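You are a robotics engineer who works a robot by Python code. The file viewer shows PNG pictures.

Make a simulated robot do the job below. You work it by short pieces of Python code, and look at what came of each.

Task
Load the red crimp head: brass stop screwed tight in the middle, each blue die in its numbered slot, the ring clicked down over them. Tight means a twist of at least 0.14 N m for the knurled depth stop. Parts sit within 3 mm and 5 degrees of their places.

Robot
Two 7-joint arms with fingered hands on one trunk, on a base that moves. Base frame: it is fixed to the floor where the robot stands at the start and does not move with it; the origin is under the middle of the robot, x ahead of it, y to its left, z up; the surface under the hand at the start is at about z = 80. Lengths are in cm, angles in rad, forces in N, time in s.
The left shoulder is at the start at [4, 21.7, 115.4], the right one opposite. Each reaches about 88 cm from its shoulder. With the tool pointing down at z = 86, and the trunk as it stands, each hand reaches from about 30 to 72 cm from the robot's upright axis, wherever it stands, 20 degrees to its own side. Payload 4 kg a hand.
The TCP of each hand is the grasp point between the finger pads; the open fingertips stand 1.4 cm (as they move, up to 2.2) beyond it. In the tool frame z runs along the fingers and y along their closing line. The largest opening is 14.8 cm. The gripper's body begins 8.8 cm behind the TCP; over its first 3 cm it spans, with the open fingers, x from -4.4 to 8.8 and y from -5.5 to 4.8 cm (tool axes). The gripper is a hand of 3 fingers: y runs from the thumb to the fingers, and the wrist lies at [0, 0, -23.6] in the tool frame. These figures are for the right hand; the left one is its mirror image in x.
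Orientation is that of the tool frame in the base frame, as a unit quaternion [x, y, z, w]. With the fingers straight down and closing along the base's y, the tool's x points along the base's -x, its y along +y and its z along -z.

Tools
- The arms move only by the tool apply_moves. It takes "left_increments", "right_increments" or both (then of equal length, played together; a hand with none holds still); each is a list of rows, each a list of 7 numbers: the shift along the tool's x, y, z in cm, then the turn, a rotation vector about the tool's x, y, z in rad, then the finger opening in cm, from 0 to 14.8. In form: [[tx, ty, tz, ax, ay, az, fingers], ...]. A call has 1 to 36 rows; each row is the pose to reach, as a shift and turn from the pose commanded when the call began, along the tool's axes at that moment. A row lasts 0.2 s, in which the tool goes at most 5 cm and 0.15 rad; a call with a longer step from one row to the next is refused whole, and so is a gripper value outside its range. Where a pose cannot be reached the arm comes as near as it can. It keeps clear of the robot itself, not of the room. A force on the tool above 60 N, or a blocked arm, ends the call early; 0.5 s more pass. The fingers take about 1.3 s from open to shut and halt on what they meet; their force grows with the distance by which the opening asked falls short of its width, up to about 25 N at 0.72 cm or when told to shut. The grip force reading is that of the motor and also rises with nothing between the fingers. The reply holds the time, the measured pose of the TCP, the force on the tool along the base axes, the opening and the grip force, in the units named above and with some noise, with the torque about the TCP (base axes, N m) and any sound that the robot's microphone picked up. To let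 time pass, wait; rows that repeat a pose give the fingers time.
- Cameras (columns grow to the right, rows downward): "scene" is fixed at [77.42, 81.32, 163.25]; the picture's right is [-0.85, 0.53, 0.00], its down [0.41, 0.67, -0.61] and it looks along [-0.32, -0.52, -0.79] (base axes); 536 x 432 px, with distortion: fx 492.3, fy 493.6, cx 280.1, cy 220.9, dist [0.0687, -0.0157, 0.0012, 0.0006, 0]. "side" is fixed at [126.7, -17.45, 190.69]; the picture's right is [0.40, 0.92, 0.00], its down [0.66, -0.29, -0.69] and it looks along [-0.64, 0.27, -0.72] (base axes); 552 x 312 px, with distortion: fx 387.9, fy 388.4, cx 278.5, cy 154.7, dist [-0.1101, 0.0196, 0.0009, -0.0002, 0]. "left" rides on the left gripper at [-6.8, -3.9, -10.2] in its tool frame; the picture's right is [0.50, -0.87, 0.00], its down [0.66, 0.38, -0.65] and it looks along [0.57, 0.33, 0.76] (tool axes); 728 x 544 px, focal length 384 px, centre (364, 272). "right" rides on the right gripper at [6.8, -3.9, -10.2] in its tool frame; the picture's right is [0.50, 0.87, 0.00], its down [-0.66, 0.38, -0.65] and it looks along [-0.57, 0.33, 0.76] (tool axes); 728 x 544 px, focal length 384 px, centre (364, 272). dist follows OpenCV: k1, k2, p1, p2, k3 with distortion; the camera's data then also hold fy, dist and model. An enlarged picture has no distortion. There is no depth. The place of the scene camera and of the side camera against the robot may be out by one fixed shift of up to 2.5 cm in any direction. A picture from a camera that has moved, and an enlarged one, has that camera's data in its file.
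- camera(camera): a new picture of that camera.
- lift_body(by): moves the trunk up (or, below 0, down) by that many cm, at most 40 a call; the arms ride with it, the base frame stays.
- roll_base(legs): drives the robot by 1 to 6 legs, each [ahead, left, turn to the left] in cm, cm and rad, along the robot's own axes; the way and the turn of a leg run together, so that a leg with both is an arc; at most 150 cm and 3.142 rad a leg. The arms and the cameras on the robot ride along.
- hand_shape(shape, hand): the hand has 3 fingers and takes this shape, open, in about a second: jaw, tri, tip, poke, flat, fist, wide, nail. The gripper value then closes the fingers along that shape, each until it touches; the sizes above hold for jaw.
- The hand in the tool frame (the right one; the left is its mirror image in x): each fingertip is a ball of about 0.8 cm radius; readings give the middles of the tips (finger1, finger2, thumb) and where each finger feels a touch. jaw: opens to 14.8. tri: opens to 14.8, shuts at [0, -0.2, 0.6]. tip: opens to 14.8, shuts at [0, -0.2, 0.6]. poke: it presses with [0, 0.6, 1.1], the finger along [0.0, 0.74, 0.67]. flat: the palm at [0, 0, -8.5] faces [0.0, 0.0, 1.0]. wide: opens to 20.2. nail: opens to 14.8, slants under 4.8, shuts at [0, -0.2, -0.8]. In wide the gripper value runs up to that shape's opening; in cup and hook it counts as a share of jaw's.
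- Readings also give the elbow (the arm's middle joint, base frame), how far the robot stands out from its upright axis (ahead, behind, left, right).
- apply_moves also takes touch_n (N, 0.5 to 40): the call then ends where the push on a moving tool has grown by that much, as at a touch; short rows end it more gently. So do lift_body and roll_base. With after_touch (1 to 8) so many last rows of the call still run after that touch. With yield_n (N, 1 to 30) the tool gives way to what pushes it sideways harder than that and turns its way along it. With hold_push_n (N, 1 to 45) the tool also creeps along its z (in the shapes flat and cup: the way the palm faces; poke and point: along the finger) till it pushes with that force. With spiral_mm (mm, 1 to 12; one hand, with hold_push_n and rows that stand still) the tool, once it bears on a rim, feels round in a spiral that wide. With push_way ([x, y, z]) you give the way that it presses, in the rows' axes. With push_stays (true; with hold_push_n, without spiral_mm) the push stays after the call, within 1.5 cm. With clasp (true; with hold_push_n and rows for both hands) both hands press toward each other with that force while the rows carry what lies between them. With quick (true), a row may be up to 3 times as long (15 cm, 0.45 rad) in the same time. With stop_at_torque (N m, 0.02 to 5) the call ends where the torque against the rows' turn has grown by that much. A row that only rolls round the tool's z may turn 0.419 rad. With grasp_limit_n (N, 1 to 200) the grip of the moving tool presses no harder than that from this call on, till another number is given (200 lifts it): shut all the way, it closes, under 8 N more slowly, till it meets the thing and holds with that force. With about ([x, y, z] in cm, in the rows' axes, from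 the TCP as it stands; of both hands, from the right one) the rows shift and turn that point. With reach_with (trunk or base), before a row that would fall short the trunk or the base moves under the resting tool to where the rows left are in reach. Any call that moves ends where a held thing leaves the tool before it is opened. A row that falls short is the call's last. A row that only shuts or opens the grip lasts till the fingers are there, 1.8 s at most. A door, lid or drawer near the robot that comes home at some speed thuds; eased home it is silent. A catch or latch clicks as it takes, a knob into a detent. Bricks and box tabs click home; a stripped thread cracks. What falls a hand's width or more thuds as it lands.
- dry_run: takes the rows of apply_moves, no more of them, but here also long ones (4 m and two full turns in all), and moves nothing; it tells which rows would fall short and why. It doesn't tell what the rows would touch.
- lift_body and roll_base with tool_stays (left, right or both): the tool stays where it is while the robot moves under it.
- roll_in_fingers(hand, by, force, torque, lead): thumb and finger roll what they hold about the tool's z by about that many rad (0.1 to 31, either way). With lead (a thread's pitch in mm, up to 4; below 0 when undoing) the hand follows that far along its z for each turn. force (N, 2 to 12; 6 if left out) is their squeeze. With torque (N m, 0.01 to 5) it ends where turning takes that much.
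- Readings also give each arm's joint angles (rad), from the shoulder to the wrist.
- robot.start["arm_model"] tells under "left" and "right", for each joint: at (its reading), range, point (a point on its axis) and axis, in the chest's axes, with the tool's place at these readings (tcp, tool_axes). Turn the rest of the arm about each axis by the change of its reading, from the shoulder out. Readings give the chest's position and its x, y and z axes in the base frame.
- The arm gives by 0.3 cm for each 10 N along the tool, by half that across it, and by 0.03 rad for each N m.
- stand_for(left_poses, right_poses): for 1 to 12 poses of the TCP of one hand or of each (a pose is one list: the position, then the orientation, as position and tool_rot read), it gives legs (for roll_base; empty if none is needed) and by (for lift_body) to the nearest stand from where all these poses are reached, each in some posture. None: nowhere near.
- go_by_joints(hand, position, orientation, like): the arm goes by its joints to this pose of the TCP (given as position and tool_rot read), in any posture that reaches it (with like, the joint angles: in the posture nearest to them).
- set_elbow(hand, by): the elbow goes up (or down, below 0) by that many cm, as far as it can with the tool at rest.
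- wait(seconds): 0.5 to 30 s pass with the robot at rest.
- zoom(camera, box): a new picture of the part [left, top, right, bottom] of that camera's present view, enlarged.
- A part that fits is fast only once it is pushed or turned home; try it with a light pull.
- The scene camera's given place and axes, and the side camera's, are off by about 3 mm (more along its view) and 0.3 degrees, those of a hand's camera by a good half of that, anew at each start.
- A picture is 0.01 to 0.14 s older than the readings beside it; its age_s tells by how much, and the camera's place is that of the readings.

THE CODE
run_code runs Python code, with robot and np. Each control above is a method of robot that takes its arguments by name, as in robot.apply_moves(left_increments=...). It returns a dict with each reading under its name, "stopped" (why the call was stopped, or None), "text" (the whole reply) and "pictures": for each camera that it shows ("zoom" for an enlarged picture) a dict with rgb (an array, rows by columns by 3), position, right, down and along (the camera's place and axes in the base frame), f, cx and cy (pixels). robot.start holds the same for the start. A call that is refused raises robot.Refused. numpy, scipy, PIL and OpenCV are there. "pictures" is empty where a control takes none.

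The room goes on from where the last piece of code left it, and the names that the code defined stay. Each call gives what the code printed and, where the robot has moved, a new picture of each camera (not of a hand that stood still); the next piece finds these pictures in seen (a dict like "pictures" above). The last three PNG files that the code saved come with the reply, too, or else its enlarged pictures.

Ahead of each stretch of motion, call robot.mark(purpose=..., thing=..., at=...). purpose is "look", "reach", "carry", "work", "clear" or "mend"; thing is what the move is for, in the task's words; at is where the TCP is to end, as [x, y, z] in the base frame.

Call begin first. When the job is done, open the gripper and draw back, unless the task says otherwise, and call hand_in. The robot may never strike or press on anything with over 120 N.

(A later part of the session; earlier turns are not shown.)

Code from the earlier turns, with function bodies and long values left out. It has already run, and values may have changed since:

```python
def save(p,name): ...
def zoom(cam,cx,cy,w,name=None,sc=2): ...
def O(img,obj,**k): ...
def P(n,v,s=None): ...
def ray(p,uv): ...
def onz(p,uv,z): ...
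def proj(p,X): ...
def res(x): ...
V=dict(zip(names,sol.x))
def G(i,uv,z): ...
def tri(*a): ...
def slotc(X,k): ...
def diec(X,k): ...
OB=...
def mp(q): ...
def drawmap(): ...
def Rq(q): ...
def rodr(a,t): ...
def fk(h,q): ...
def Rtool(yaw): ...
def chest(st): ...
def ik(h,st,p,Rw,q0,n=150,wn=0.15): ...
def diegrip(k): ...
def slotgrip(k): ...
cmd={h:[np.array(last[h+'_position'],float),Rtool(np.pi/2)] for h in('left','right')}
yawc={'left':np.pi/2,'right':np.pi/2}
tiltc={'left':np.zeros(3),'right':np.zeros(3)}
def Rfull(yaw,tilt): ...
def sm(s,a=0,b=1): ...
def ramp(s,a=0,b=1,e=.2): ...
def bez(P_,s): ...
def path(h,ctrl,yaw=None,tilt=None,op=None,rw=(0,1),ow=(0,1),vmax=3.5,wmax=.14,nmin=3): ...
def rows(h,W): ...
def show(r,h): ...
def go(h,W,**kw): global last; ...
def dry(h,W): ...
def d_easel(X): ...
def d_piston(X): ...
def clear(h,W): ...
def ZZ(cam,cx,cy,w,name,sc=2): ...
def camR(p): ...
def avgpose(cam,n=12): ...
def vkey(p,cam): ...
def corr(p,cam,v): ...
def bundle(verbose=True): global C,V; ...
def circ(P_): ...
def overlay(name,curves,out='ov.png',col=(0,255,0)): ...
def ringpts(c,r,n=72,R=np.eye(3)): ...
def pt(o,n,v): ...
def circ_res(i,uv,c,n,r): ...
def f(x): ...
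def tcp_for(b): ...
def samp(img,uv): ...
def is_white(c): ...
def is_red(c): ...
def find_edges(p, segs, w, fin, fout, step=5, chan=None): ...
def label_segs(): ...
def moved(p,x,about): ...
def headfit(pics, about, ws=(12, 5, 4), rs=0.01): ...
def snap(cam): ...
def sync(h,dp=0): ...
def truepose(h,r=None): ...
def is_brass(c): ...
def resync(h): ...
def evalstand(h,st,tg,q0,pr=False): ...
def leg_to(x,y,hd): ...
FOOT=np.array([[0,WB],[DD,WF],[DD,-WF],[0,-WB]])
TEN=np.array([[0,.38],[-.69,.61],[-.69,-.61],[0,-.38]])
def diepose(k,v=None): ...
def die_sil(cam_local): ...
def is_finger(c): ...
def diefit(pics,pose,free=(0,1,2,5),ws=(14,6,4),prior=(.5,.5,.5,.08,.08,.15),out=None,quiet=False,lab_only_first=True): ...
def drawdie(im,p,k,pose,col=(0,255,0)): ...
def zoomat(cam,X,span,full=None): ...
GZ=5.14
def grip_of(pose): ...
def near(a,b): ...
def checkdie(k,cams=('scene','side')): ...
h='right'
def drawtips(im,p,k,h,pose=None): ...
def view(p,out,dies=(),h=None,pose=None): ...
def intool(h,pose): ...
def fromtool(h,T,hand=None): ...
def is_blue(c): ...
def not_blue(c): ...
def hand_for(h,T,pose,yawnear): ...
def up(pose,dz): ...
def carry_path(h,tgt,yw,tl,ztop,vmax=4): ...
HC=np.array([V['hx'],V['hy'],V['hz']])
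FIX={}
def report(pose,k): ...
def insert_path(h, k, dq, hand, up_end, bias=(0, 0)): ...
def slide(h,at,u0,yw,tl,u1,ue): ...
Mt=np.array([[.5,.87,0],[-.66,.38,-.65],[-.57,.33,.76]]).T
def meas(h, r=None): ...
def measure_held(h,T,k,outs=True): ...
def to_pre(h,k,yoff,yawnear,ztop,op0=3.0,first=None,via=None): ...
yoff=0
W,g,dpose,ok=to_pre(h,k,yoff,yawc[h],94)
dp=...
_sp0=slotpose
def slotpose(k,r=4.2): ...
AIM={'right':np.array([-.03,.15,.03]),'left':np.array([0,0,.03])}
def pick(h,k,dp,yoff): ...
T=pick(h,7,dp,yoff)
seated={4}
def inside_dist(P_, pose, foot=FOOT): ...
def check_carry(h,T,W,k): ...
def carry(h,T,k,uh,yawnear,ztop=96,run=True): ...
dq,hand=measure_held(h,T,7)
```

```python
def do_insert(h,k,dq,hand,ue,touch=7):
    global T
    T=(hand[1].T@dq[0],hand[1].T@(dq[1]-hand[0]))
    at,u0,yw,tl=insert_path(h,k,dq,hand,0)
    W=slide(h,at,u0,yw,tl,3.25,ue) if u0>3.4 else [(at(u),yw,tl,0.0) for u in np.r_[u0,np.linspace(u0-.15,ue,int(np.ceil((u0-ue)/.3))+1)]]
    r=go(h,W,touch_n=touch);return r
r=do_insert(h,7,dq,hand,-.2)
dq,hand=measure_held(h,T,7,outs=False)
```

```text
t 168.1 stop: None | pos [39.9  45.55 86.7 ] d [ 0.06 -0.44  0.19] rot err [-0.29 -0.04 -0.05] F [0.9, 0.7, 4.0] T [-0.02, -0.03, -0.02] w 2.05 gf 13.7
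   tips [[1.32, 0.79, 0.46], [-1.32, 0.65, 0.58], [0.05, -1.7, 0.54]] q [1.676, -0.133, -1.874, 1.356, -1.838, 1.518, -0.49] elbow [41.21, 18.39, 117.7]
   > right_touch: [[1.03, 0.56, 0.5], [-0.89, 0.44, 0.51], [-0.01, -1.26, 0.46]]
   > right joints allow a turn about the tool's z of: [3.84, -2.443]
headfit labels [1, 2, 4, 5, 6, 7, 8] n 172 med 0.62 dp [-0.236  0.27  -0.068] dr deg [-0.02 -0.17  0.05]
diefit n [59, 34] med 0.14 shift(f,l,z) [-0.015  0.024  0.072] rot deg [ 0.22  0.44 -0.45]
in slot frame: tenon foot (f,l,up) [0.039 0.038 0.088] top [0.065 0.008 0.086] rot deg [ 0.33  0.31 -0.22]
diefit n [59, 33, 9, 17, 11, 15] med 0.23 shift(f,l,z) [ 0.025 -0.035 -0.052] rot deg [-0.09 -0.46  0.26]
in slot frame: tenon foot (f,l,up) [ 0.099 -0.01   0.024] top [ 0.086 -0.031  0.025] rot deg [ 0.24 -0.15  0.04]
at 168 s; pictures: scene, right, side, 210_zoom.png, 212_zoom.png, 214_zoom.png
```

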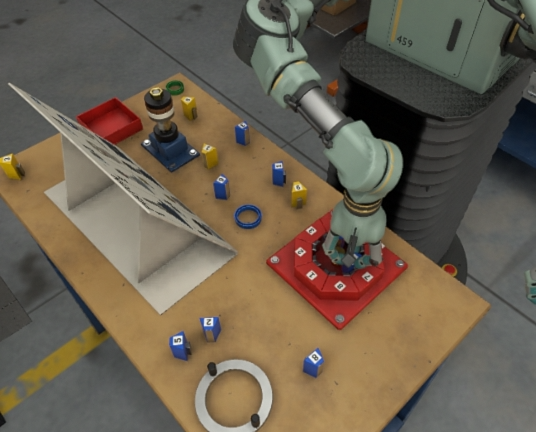

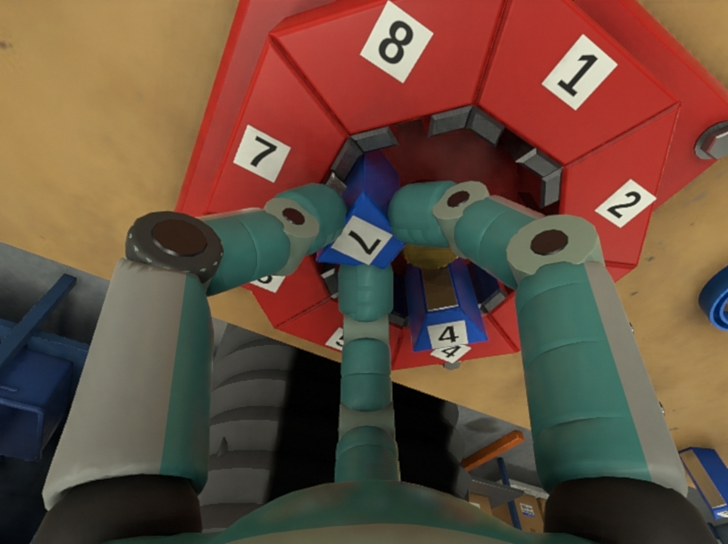

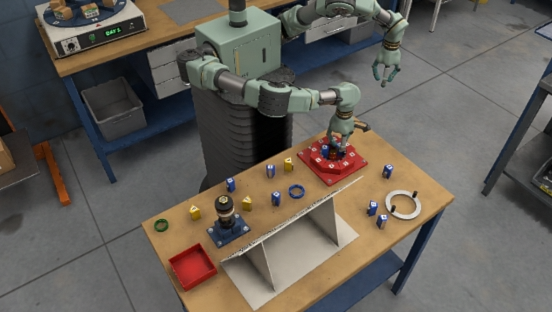

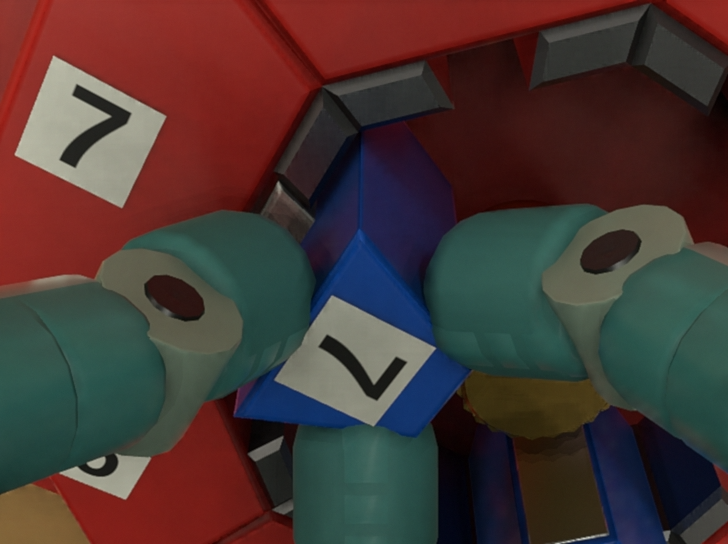

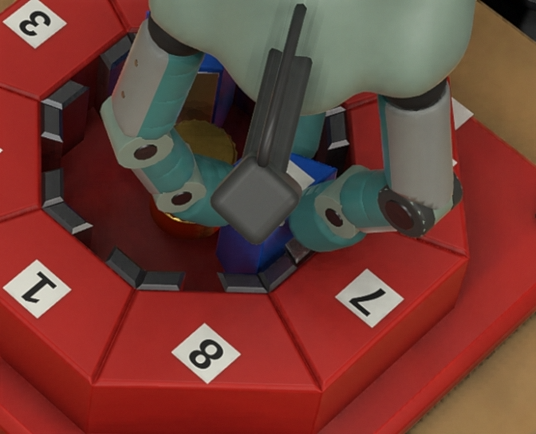

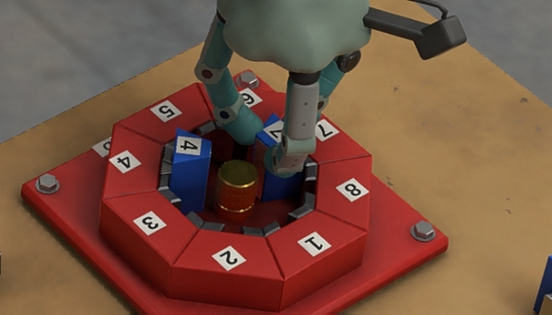

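```python
def next_die(h,kdone,k,yoff,yawnear,ztop=94,op0=3.0,via=None):
    global dp,g,dpose
    cmd[h][0]=meas(h)[0]
    W,g,dpose,ok=to_pre(h,k,yoff,yawnear,ztop,op0=op0,via=via)
    if not ok:return False
    if op0 is not None:
        robot.mark(purpose='clear',thing=f'blue die {kdone}',at=[float(v) for v in cmd[h][0]+[0,0,4]]);go(h,W[:1]);W=W[1:]
    robot.mark(purpose='reach',thing=f'blue die {k}',at=[float(v) for v in g]);go(h,W)
    p=zoomat(h,g-[0,0,2],11);dp=diefit([p],dpose,out='ov1.png');checkdie(k);return True
def check_seated(ks,out=None):
    ps_=[moved(zoomat(c,HC+[0,0,1],15),FIX[c],HC) for c in('scene','side')]
    for k in ks:
        d=diefit(ps_,slotpose(k),free=range(6),ws=(6,4),quiet=True,prior=(.3,.3,.5,.03,.03,.05));print(k,end=' ');report(d,k)
    if out:view(ps_[0],out)
seated.add(7);k=1;yoff=0
next_die(h,7,1,0,np.radians(332));check_seated([4,7],'ov2.png')
```

```text
diefit n [34, 80, 14, 49] med 0.54 shift(f,l,z) [-0.009 -0.016  0.002] rot deg [ 0.    0.   -0.09]
20 rows; clearances {}
t 170.3 stop: None | pos [39.92 45.55 86.75] d [-0.16 -0.09 -0.03] rot err [-0.41  0.06  0.07] F [0.3, -0.1, 0.1] T [0.01, 0.0, 0.0] w 3.03 gf 0.0
   tips [[1.93, 1.09, 0.63], [-1.99, 1.06, 0.61], [-0.02, -2.2, 0.61]] q [1.677, -0.133, -1.874, 1.354, -1.834, 1.522, -0.494] elbow [41.09, 18.26, 117.93]
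   > right joints allow a turn about the tool's z of: [4.014, -2.443]
t 175.4 stop: None | pos [38.79 17.57 88.44] d [-0.04 -0.16 -0.27] rot err [ 0.    0.   -0.04] F [0.3, -0.1, -0.9] T [-0.04, 0.0, 0.0] w 3.77 gf 0.1
   tips [[2.2, 1.24, 0.72], [-2.22, 1.33, 0.58], [-0.08, -2.58, 0.63]] q [1.855, 0.592, -2.042, 2.26, -1.981, 1.398, -1.148] elbow [43.86, -7.8, 122.92]
   > right joints allow a turn about the tool's z of: [4.887, -1.92]
diefit n [68, 123] med 0.21 shift(f,l,z) [0.507 0.08  0.055] rot deg [0.   0.   0.26]
diefit n [24, 65, 14, 46] med 0.49 shift(f,l,z) [-0.01  -0.014 -0.004] rot deg [0.   0.   0.22]
4 in slot frame: tenon foot (f,l,up) [0.026 0.008 0.002] top [0.005 0.019 0.004] rot deg [-0.1  -0.25  0.38]
7 in slot frame: tenon foot (f,l,up) [ 0.115 -0.021 -0.008] top [ 0.088 -0.008 -0.006] rot deg [-0.15 -0.31 -0.17]
at 175 s; pictures: scene, right, side, ov1.png, ov2.png
```

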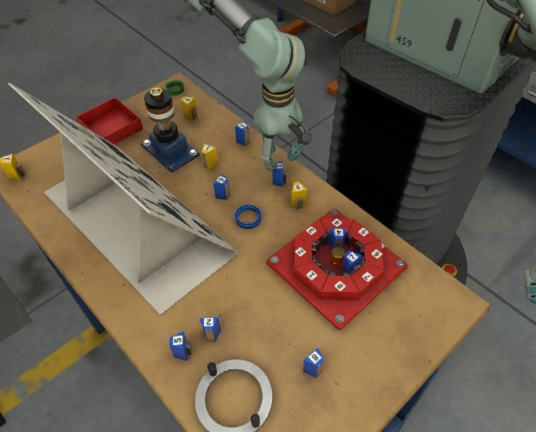

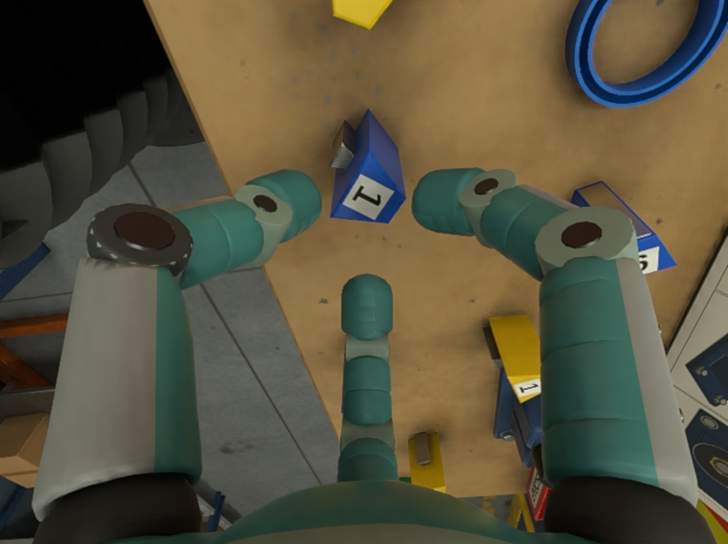

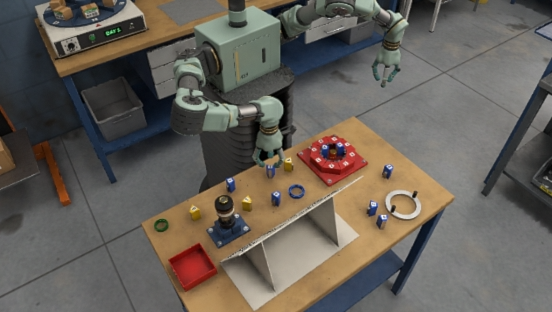

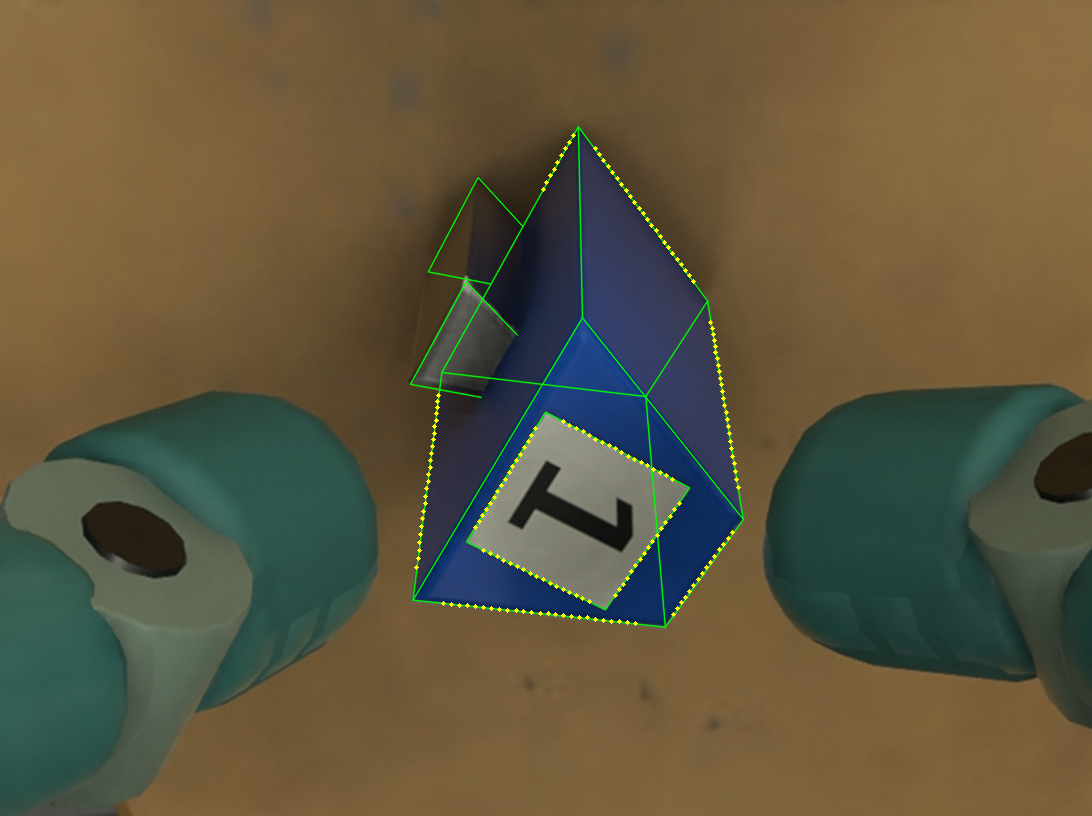

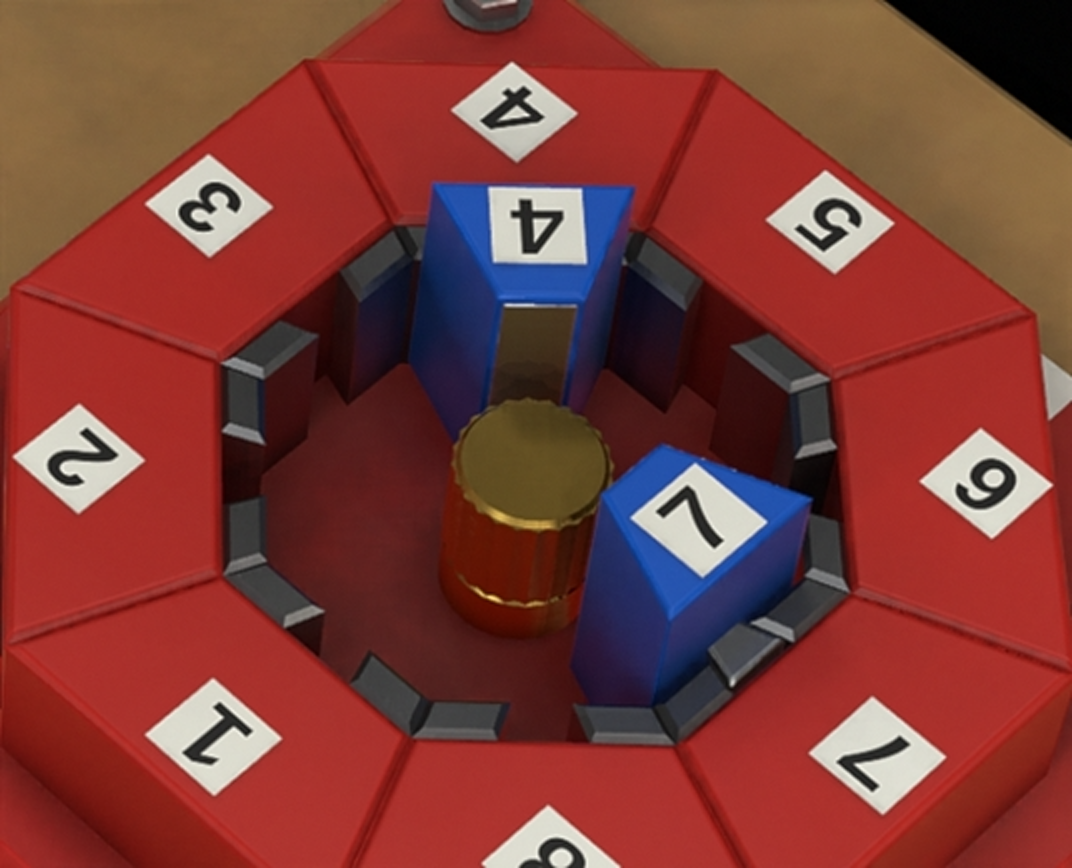

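```python
dm=Mt.T@[0,-.24,0]
for a,v in zip('xyz',dm):V['rightp'+a]+=v
WOFF={'right':np.array([-.29,.03,-.03]),'left':np.zeros(3)}
_corr0=corr;_meas0=meas
def corr(p,cam,v):
    q=_corr0(p,cam,v)
    if cam in WOFF:q['position']=q['position']+WOFF[cam]
    return q
def meas(h,r=None):
    p,R=_meas0(h,r);return p+WOFF[h],R
AIM['right']=np.array([0,-.05,.03])
dp=diefit([zoomat(h,g-[0,0,2],11)],dpose)
T=pick(h,1,dp,0)
W=carry(h,T,1,3.8,np.radians(191),96,run=False)
```

```text
diefit n [68, 123] med 0.22 shift(f,l,z) [-0.004 -0.031  0.021] rot deg [0.   0.   0.25]
correction [ 0.23  0.07 -2.98]
t 177.2 stop: None | pos [38.62 17.98 85.33] d [-0.24  0.3  -0.03] rot err [ 0.    0.   -0.39] F [0.1, 0.5, 0.1] T [-0.02, 0.0, 0.02] w 3.77 gf 0.1
   tips [[2.2, 1.24, 0.72], [-2.22, 1.33, 0.58], [-0.08, -2.58, 0.63]] q [1.789, 0.574, -2.072, 2.236, -2.051, 1.368, -1.117] elbow [44.55, -6.94, 120.53]
   > right joints allow a turn about the tool's z of: [4.887, -2.094]
t 179.0 stop: None | pos [38.45 17.91 85.29] d [-0.41  0.23 -0.07] rot err [ 0.    0.   -0.29] F [-0.2, 0.1, 0.1] T [-0.01, 0.01, -0.05] w 1.95 gf 11.4
   tips [[1.35, 0.77, 0.58], [-1.52, 0.89, 0.5], [-0.01, -1.55, 0.43]] q [1.787, 0.572, -2.072, 2.238, -2.054, 1.367, -1.114] elbow [44.55, -6.94, 120.53]
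   > right_touch: [[0.91, 0.62, 0.54], [-1.01, 0.67, 0.56], [-0.07, -0.99, 0.6]]
   > right joints allow a turn about the tool's z of: [4.887, -2.094]
diefit n [61, 52] med 0.13 shift(f,l,z) [-0.149  0.067 -0.073] rot deg [0.13 0.12 0.52]
grip point in tool [-0.06  0.05  0.  ] tip radii [1.55 1.76 1.55]
[43.68 43.39 90.51] 190.8 [ 0.11  0.15 -0.  ]
27 rows; clearances {}
die clearances {'y6': 1.88, 'd4': 2.07, 'd7': 1.62, 'head': 0.42}
at 179 s; pictures: scene, right, side, ov1.png
```

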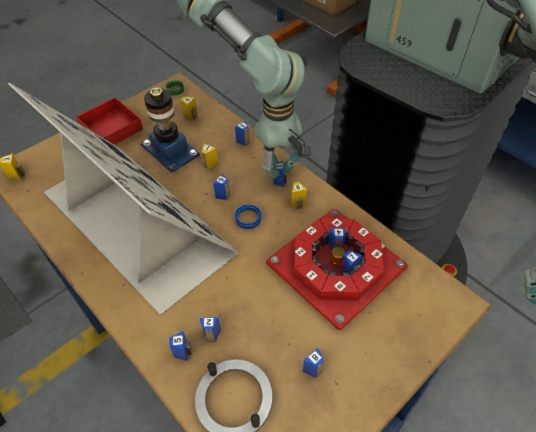

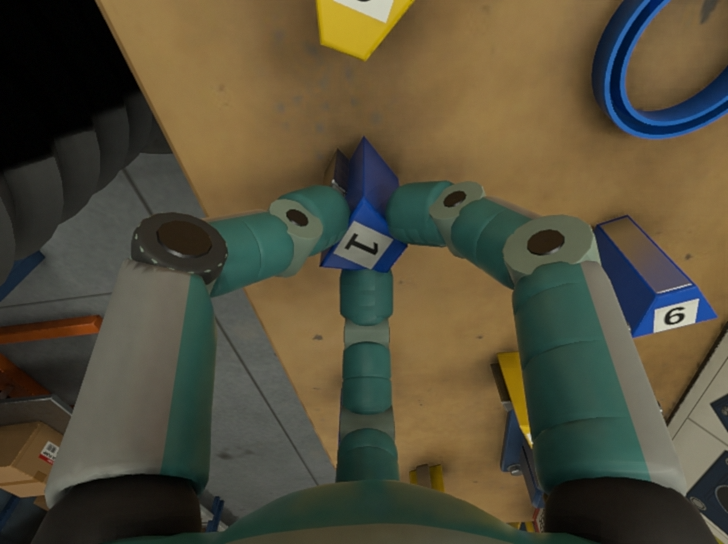

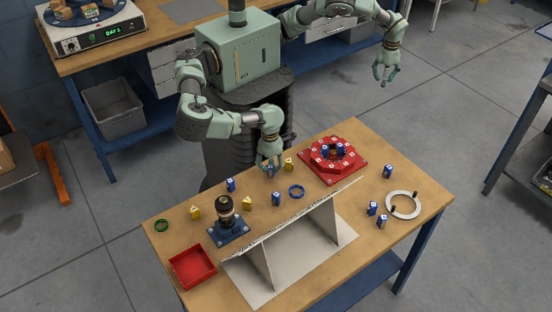

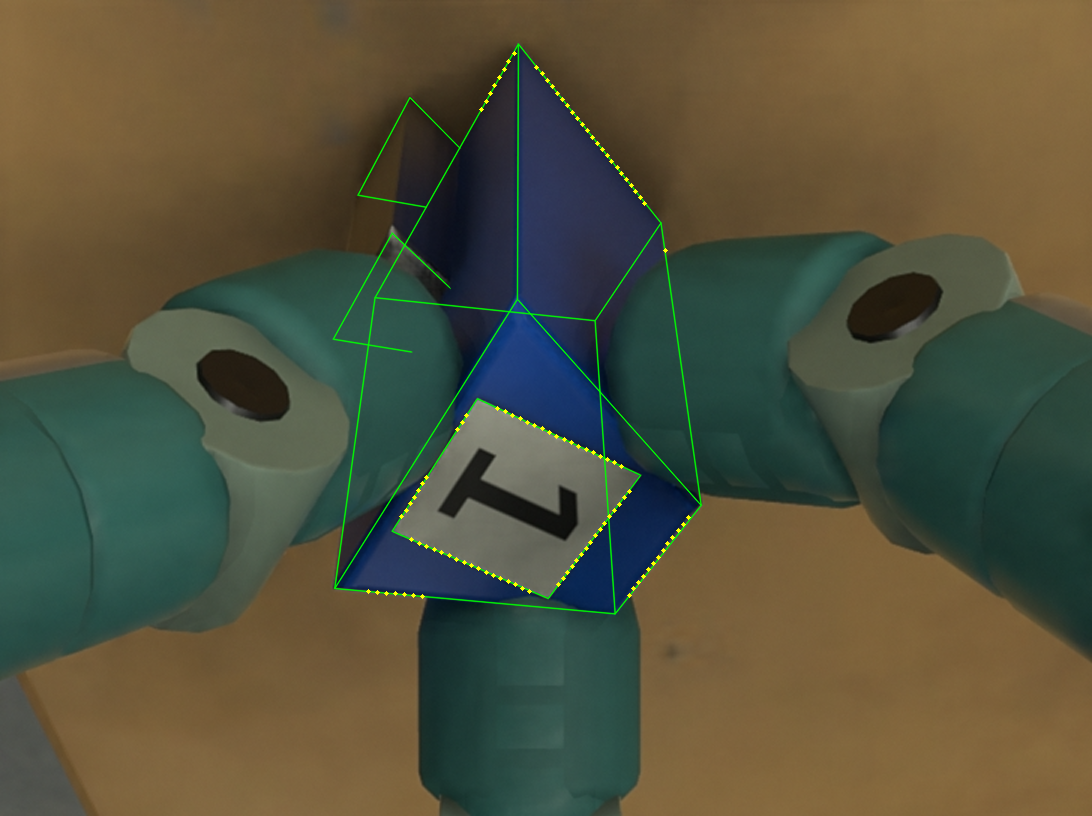

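```python
r=carry(h,T,1,3.8,np.radians(191),96.5)
dq,hand=measure_held(h,T,1)
```

```text
[43.68 43.39 90.51] 190.8 [ 0.11  0.15 -0.  ]
27 rows; clearances {}
die clearances {'y6': 1.91, 'd4': 2.07, 'd7': 1.62, 'head': 0.42}
t 185.5 stop: None | pos [43.73 43.4  90.59] d [0.05 0.01 0.08] rot err [ 0.13 -0.04  0.1 ] F [1.1, -0.3, -2.4] T [0.0, -0.01, 0.0] w 1.92 gf 13.7
   tips [[1.45, 0.83, 0.6], [-1.54, 0.85, 0.66], [0.0, -1.51, 0.5]] q [1.686, -0.04, -1.766, 1.337, -1.92, 1.677, 0.942] elbow [42.33, 15.49, 118.91]
   > right_touch: [[0.92, 0.56, 0.51], [-1.12, 0.73, 0.6], [0.05, -0.97, 0.49]]
   > right joints allow a turn about the tool's z of: [2.443, -3.84]
headfit labels [1, 2, 3, 4, 6, 7] n 132 med 0.7 dp [ 0.075 -0.025  0.011] dr deg [-0.01  0.11  0.05]
diefit n [59, 42] med 0.12 shift(f,l,z) [0.043 0.014 0.008] rot deg [ 0.39  1.33 -0.49]
in slot frame: tenon foot (f,l,up) [-0.281  0.116  3.962] top [-0.169  0.091  3.953] rot deg [ 0.27  1.29 -0.34]
diefit n [58, 42, 36, 38, 15, 21] med 0.46 shift(f,l,z) [ 0.039 -0.053 -0.077] rot deg [-0.11 -0.46  0.03]
in slot frame: tenon foot (f,l,up) [-0.208  0.053  3.871] top [-0.136  0.038  3.866] rot deg [ 0.15  0.83 -0.31]
at 186 s; pictures: scene, right, side, ov1.png, ov2.png, ov3.png
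```

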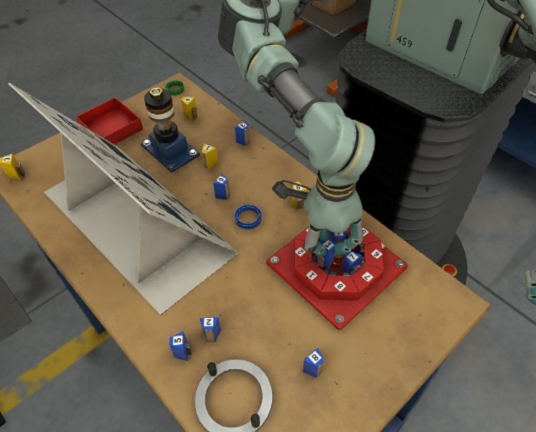

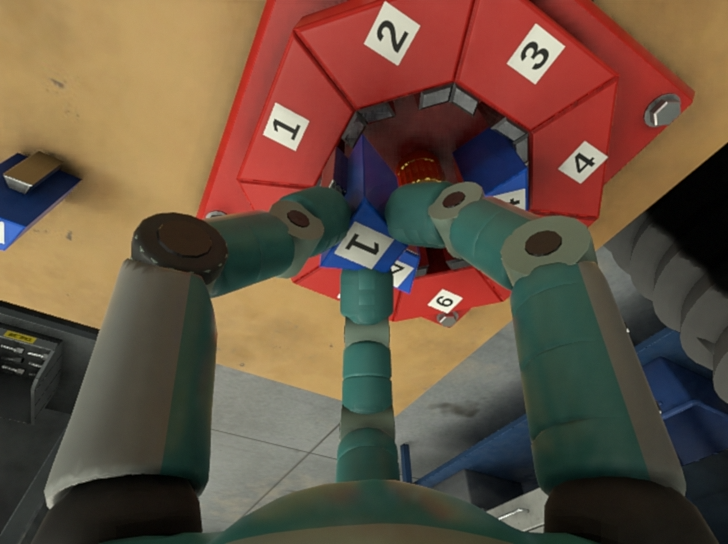

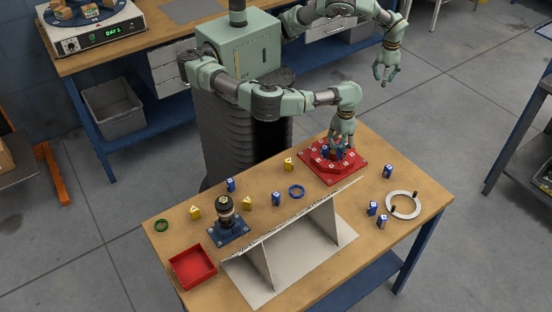

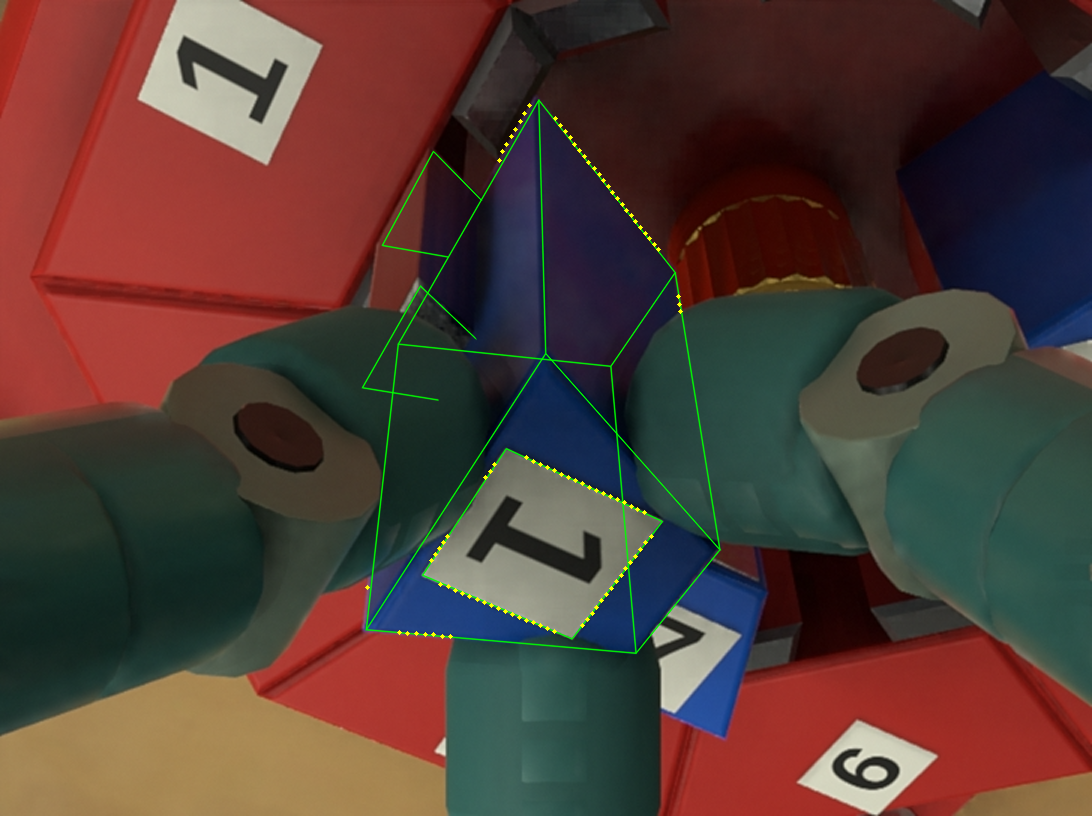

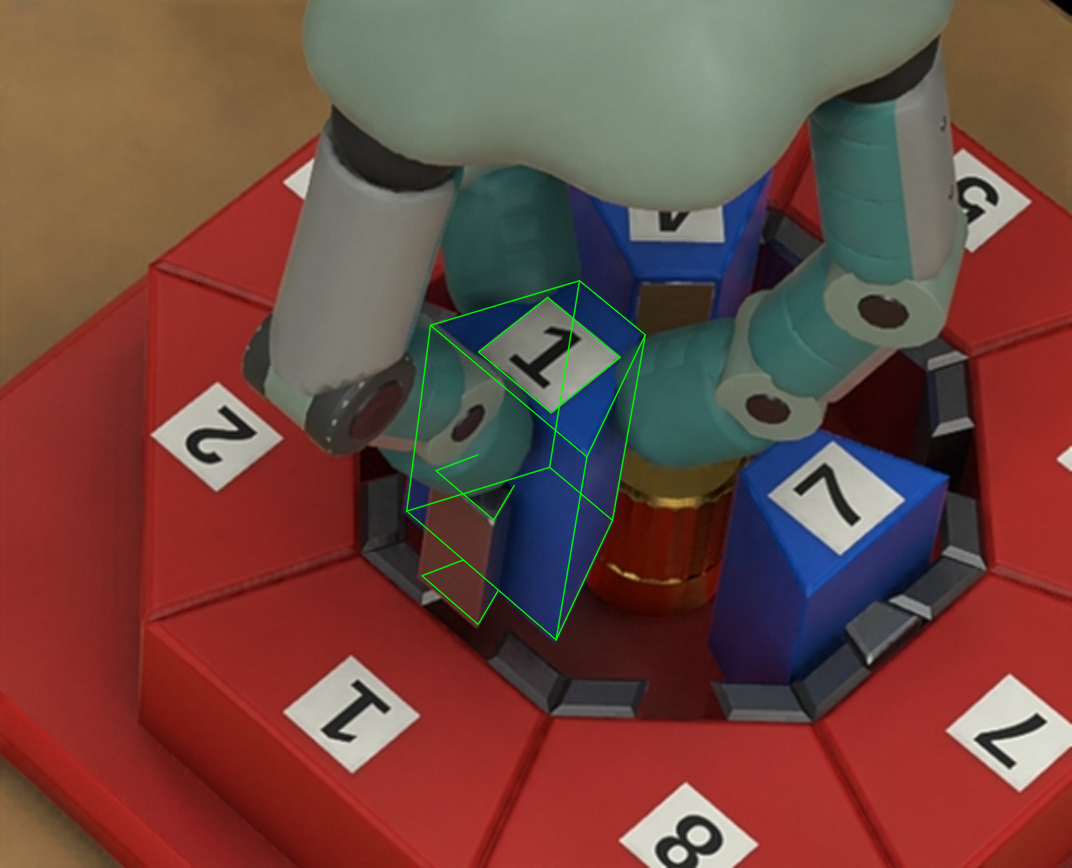

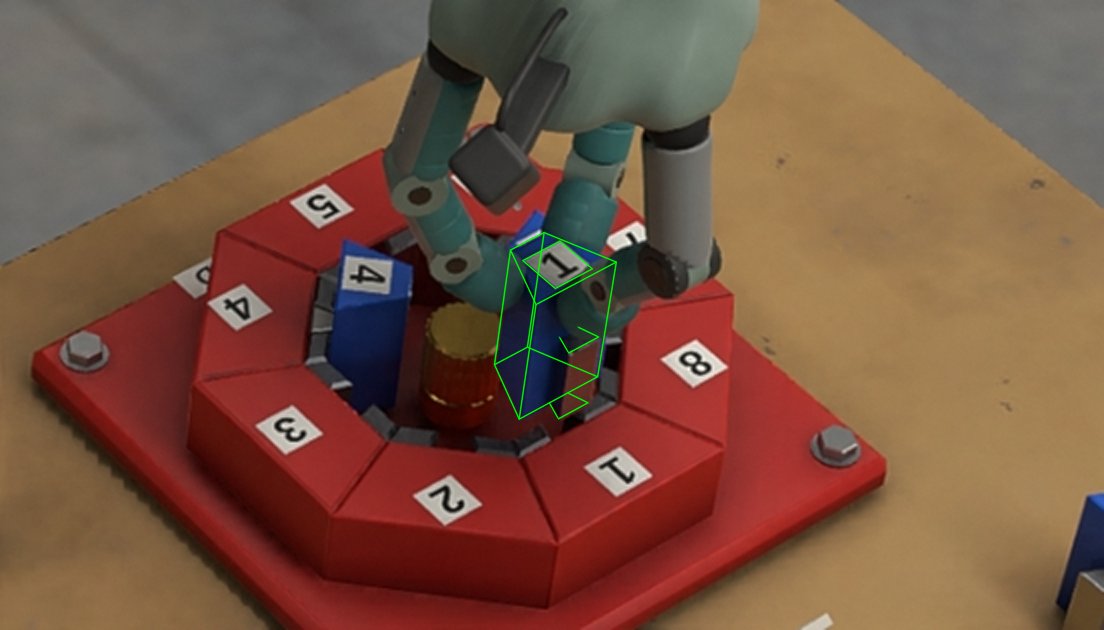

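```python
r=do_insert(h,1,dq,hand,.8,touch=6)
dq,hand=measure_held(h,T,1,outs=True)
if not r['stopped'] and dq[1][2]-slotpose(1)[1][2]<1.1:
    robot.mark(purpose='clear',thing='blue die 1',at=[float(v) for v in cmd[h][0]])
    r=go(h,[(cmd[h][0],yawc[h],tiltc[h],3.0)])
    Tl=(T[0],T[1]+[0,0,.8]);dq,hand=measure_held(h,Tl,1,outs=True)
```

```text
t 188.8 stop: None | pos [43.39 43.41 87.61] d [-0.37  0.03  0.06] rot err [-0.09 -0.44 -0.29] F [0.1, -0.4, -2.4] T [0.02, -0.04, -0.03] w 1.92 gf 13.7
   tips [[1.45, 0.83, 0.6], [-1.54, 0.85, 0.66], [0.0, -1.51, 0.5]] q [1.63, -0.049, -1.787, 1.323, -1.939, 1.641, 0.956] elbow [42.97, 15.64, 116.67]
   > right_touch: [[0.89, 0.65, 0.59], [-1.1, 0.68, 0.56], [0.03, -1.07, 0.51]]
   > right joints allow a turn about the tool's z of: [2.443, -3.84]
headfit labels [1, 2, 3, 4, 6, 7, 8] n 162 med 0.66 dp [-0.002 -0.105  0.077] dr deg [-0.07  0.05 -0.  ]
diefit n [56, 18] med 0.1 shift(f,l,z) [0.018 0.028 0.062] rot deg [ 0.    0.3  -0.06]
in slot frame: tenon foot (f,l,up) [0.013 0.047 0.863] top [0.073 0.012 0.858] rot deg [ 0.37  0.69 -0.5 ]
diefit n [55, 17, 36, 20, 15, 11] med 0.27 shift(f,l,z) [ 0.036 -0.051 -0.072] rot deg [-0.14 -0.49 -0.06]
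in slot frame: tenon foot (f,l,up) [ 0.086 -0.013  0.777] top [ 0.104 -0.037  0.776] rot deg [ 0.23  0.2  -0.57]
t 190.1 stop: None | pos [43.33 43.28 87.64] d [-0.43 -0.1   0.09] rot err [-0.09 -0.44 -0.29] F [-0.3, 0.4, -0.3] T [-0.02, 0.05, -0.01] w 2.94 gf 0.2
   tips [[2.0, 1.14, 0.61], [-2.07, 1.1, 0.56], [-0.03, -2.26, 0.55]] q [1.632, -0.049, -1.787, 1.325, -1.937, 1.641, 0.956] elbow [42.52, 15.63, 116.94]
   > right joints allow a turn about the tool's z of: [2.443, -3.84]
headfit labels [1, 2, 3, 4, 6, 7, 8] n 167 med 0.63 dp [ 0.171 -0.095  0.054] dr deg [-0.07  0.02 -0.02]
diefit n [67, 43] med 0.13 shift(f,l,z) [-0.101  0.06   0.018] rot deg [-0.67 -0.34 -0.19]
in slot frame: tenon foot (f,l,up) [0.004 0.049 0.061] top [0.012 0.072 0.06 ] rot deg [-0.31  0.09 -0.65]
diefit n [67, 42, 42, 48, 19, 16] med 0.25 shift(f,l,z) [ 0.025 -0.037 -0.056] rot deg [-0.19 -0.45 -0.03]
in slot frame: tenon foot (f,l,up) [ 0.063 -0.003 -0.006] top [ 0.033  0.036 -0.004] rot deg [-0.5  -0.35 -0.69]
at 190 s; pictures: scene, right, side, ov1.png, ov2.png, ov3.png
```

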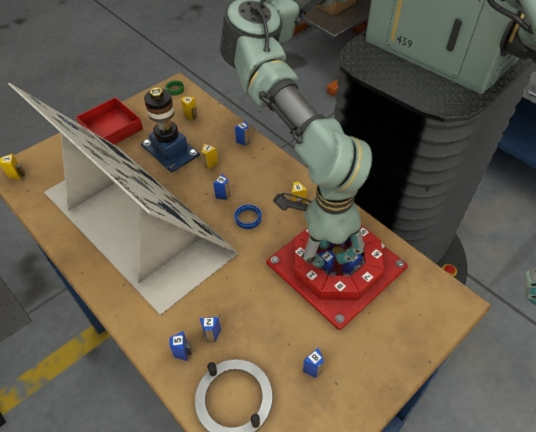

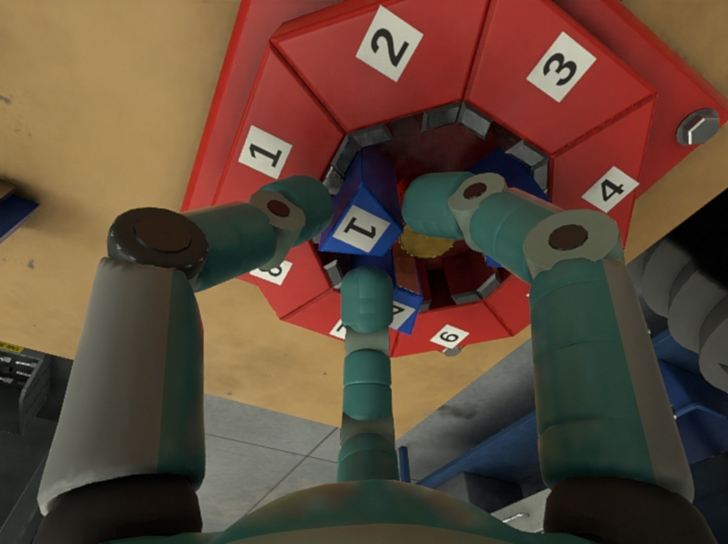

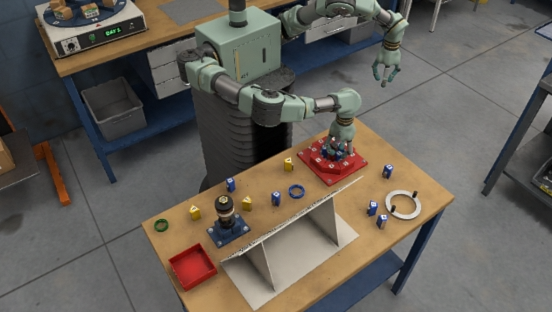

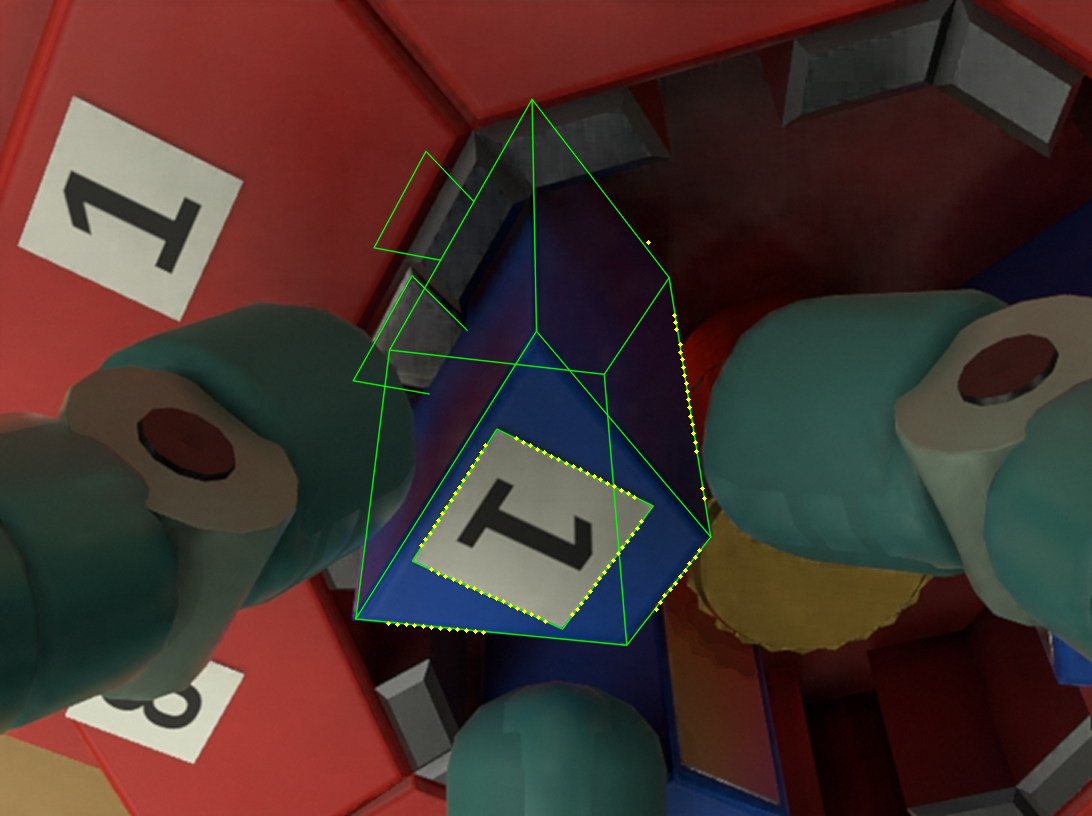

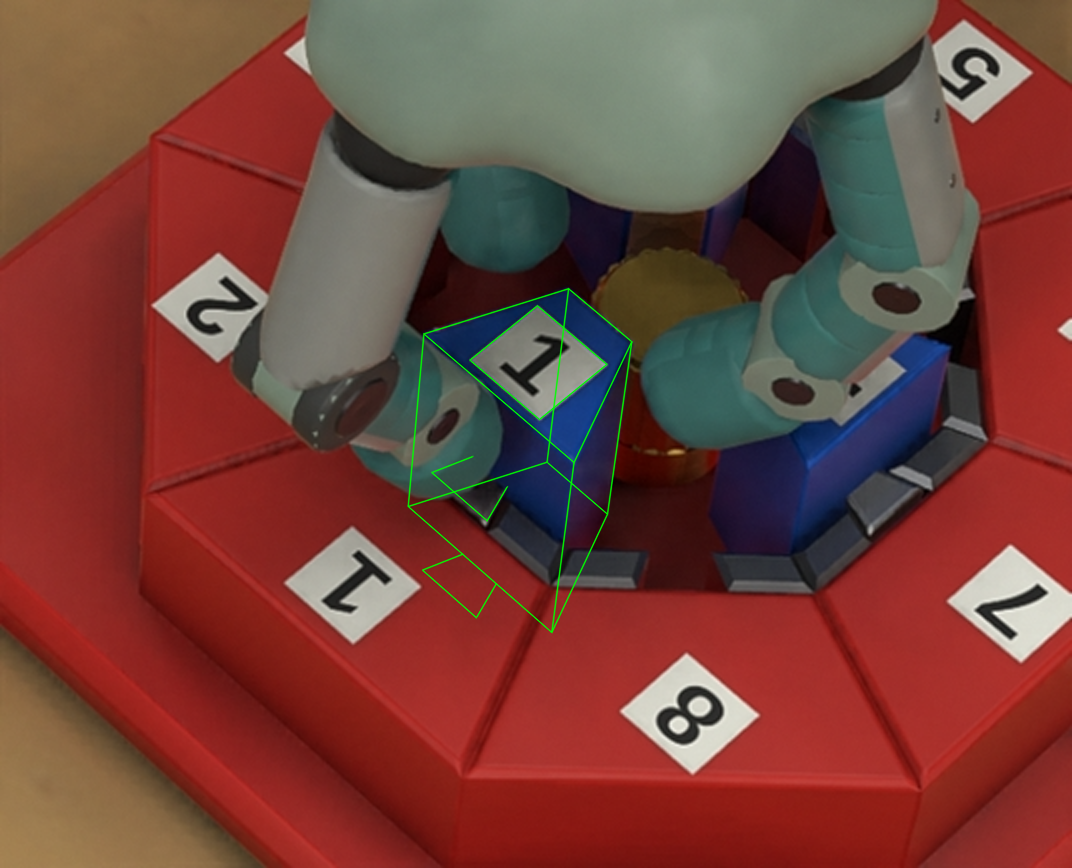

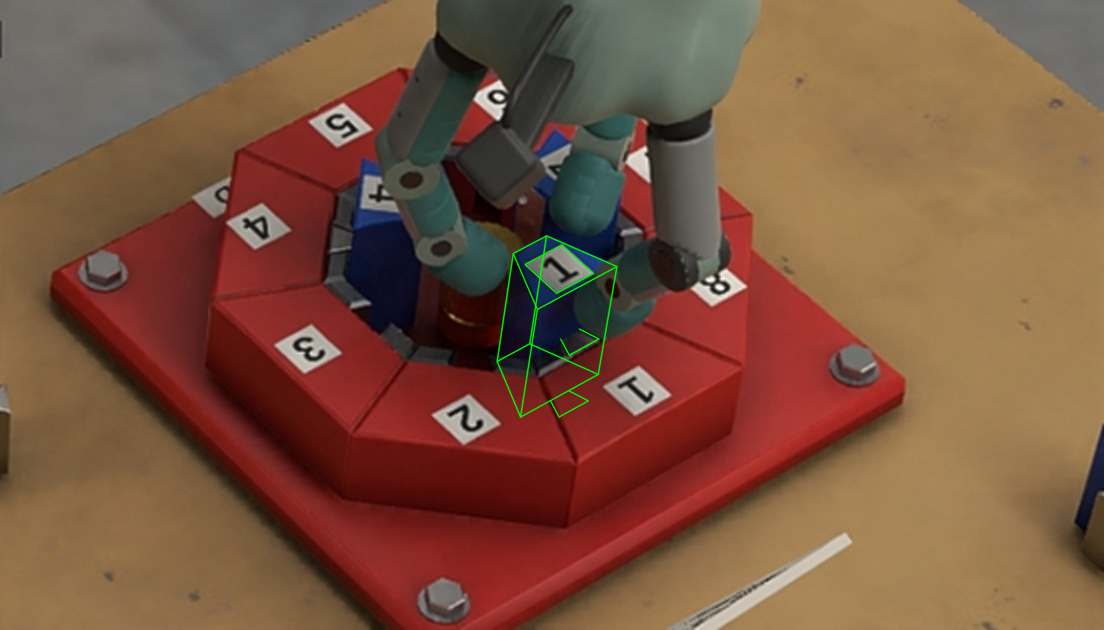

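```python
seated.add(1);k=3;yoff=np.radians(120)
robot.mark(purpose='reach',thing='blue die 3',at=[float(v) for v in diegrip(3)[0]])
if next_die(h,1,3,yoff,np.radians(219),op0=None):
    check_seated([4,7,1])
    if np.linalg.norm(dp[1]-dpose[1])<.5 and np.linalg.norm(dpose[1]-diepose(3)[1])<.3:
        T=pick(h,3,dp,yoff)
        W=carry(h,T,3,5.8,np.radians(221),96.5,run=False)
```

```text
diefit n [22, 80, 22, 41] med 0.55 shift(f,l,z) [-0.02   0.004 -0.021] rot deg [0.   0.   1.04]
27 rows; clearances {('cam', 'piston'): (3.5, 26)}
t 196.3 stop: None | pos [38.85  2.42 88.67] d [-0.13 -0.01 -0.01] rot err [-0.1  -0.21  0.1 ] F [0.4, 0.0, -0.1] T [0.0, 0.0, 0.03] w 3.6 gf 0.1
   tips [[2.37, 1.3, 0.6], [-2.25, 1.29, 0.57], [0.0, -2.62, 0.59]] q [1.848, 1.127, -2.023, 2.409, -2.126, 1.613, 0.365] elbow [35.04, -24.88, 118.85]
   > right joints allow a turn about the tool's z of: [2.793, -3.491]
diefit n [68, 119] med 0.25 shift(f,l,z) [0.002 0.009 0.072] rot deg [ 0.   0.  -0.8]
diefit n [18, 77, 22, 43] med 0.51 shift(f,l,z) [-0.019  0.005 -0.029] rot deg [0.   0.   1.49]
4 in slot frame: tenon foot (f,l,up) [0.014 0.002 0.007] top [0.005 0.017 0.008] rot deg [-0.14 -0.1   0.49]
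7 in slot frame: tenon foot (f,l,up) [ 0.105 -0.016  0.01 ] top [0.083 0.001 0.011] rot deg [-0.2  -0.25 -0.15]
1 in slot frame: tenon foot (f,l,up) [ 0.082  0.042 -0.015] top [ 0.027  0.031 -0.012] rot deg [ 0.05 -0.63 -1.16]
correction [-0.06  0.07 -3.36]
t 198.2 stop: None | pos [38.85  2.38 85.4 ] d [-0.08 -0.02  0.02] rot err [-0.05  0.15 -0.23] F [-0.1, 0.2, 0.2] T [0.01, -0.02, 0.03] w 3.6 gf 0.0
   tips [[2.37, 1.3, 0.6], [-2.25, 1.29, 0.57], [0.0, -2.62, 0.59]] q [1.749, 1.115, -2.044, 2.388, -2.204, 1.55, 0.424] elbow [35.4, -24.39, 117.28]
   > right joints allow a turn about the tool's z of: [2.793, -3.491]
t 199.7 stop: None | pos [38.86  2.38 85.36] d [-0.07 -0.02 -0.02] rot err [-0.05  0.15 -0.23] F [-0.1, -0.7, 0.4] T [0.03, -0.01, 0.02] w 1.83 gf 10.3
   tips [[1.5, 0.84, 0.62], [-1.41, 0.91, 0.64], [-0.01, -1.69, 0.46]] q [1.749, 1.115, -2.044, 2.388, -2.206, 1.548, 0.424] elbow [35.6, -24.48, 116.88]
   > right_touch: [[0.85, 0.49, 0.6], [-1.05, 0.54, 0.56], [-0.09, -1.12, 0.48]]
   > right joints allow a turn about the tool's z of: [2.793, -3.491]
diefit n [62, 51] med 0.11 shift(f,l,z) [-0.01  -0.025  0.   ] rot deg [-0.15  0.19  0.39]
grip point in tool [-0.05 -0.08  0.02] tip radii [1.72 1.68 1.69]
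[41.17 39.67 92.53] 221.0 [ 0.1   0.34 -0.  ]
23 rows; clearances {('cam', 'piston'): (3.5, 0)}
die clearances {'d4': 0.57, 'd1': 1.63, 'head': 2.42}
at 200 s; pictures: scene, right, side, ov1.png
```

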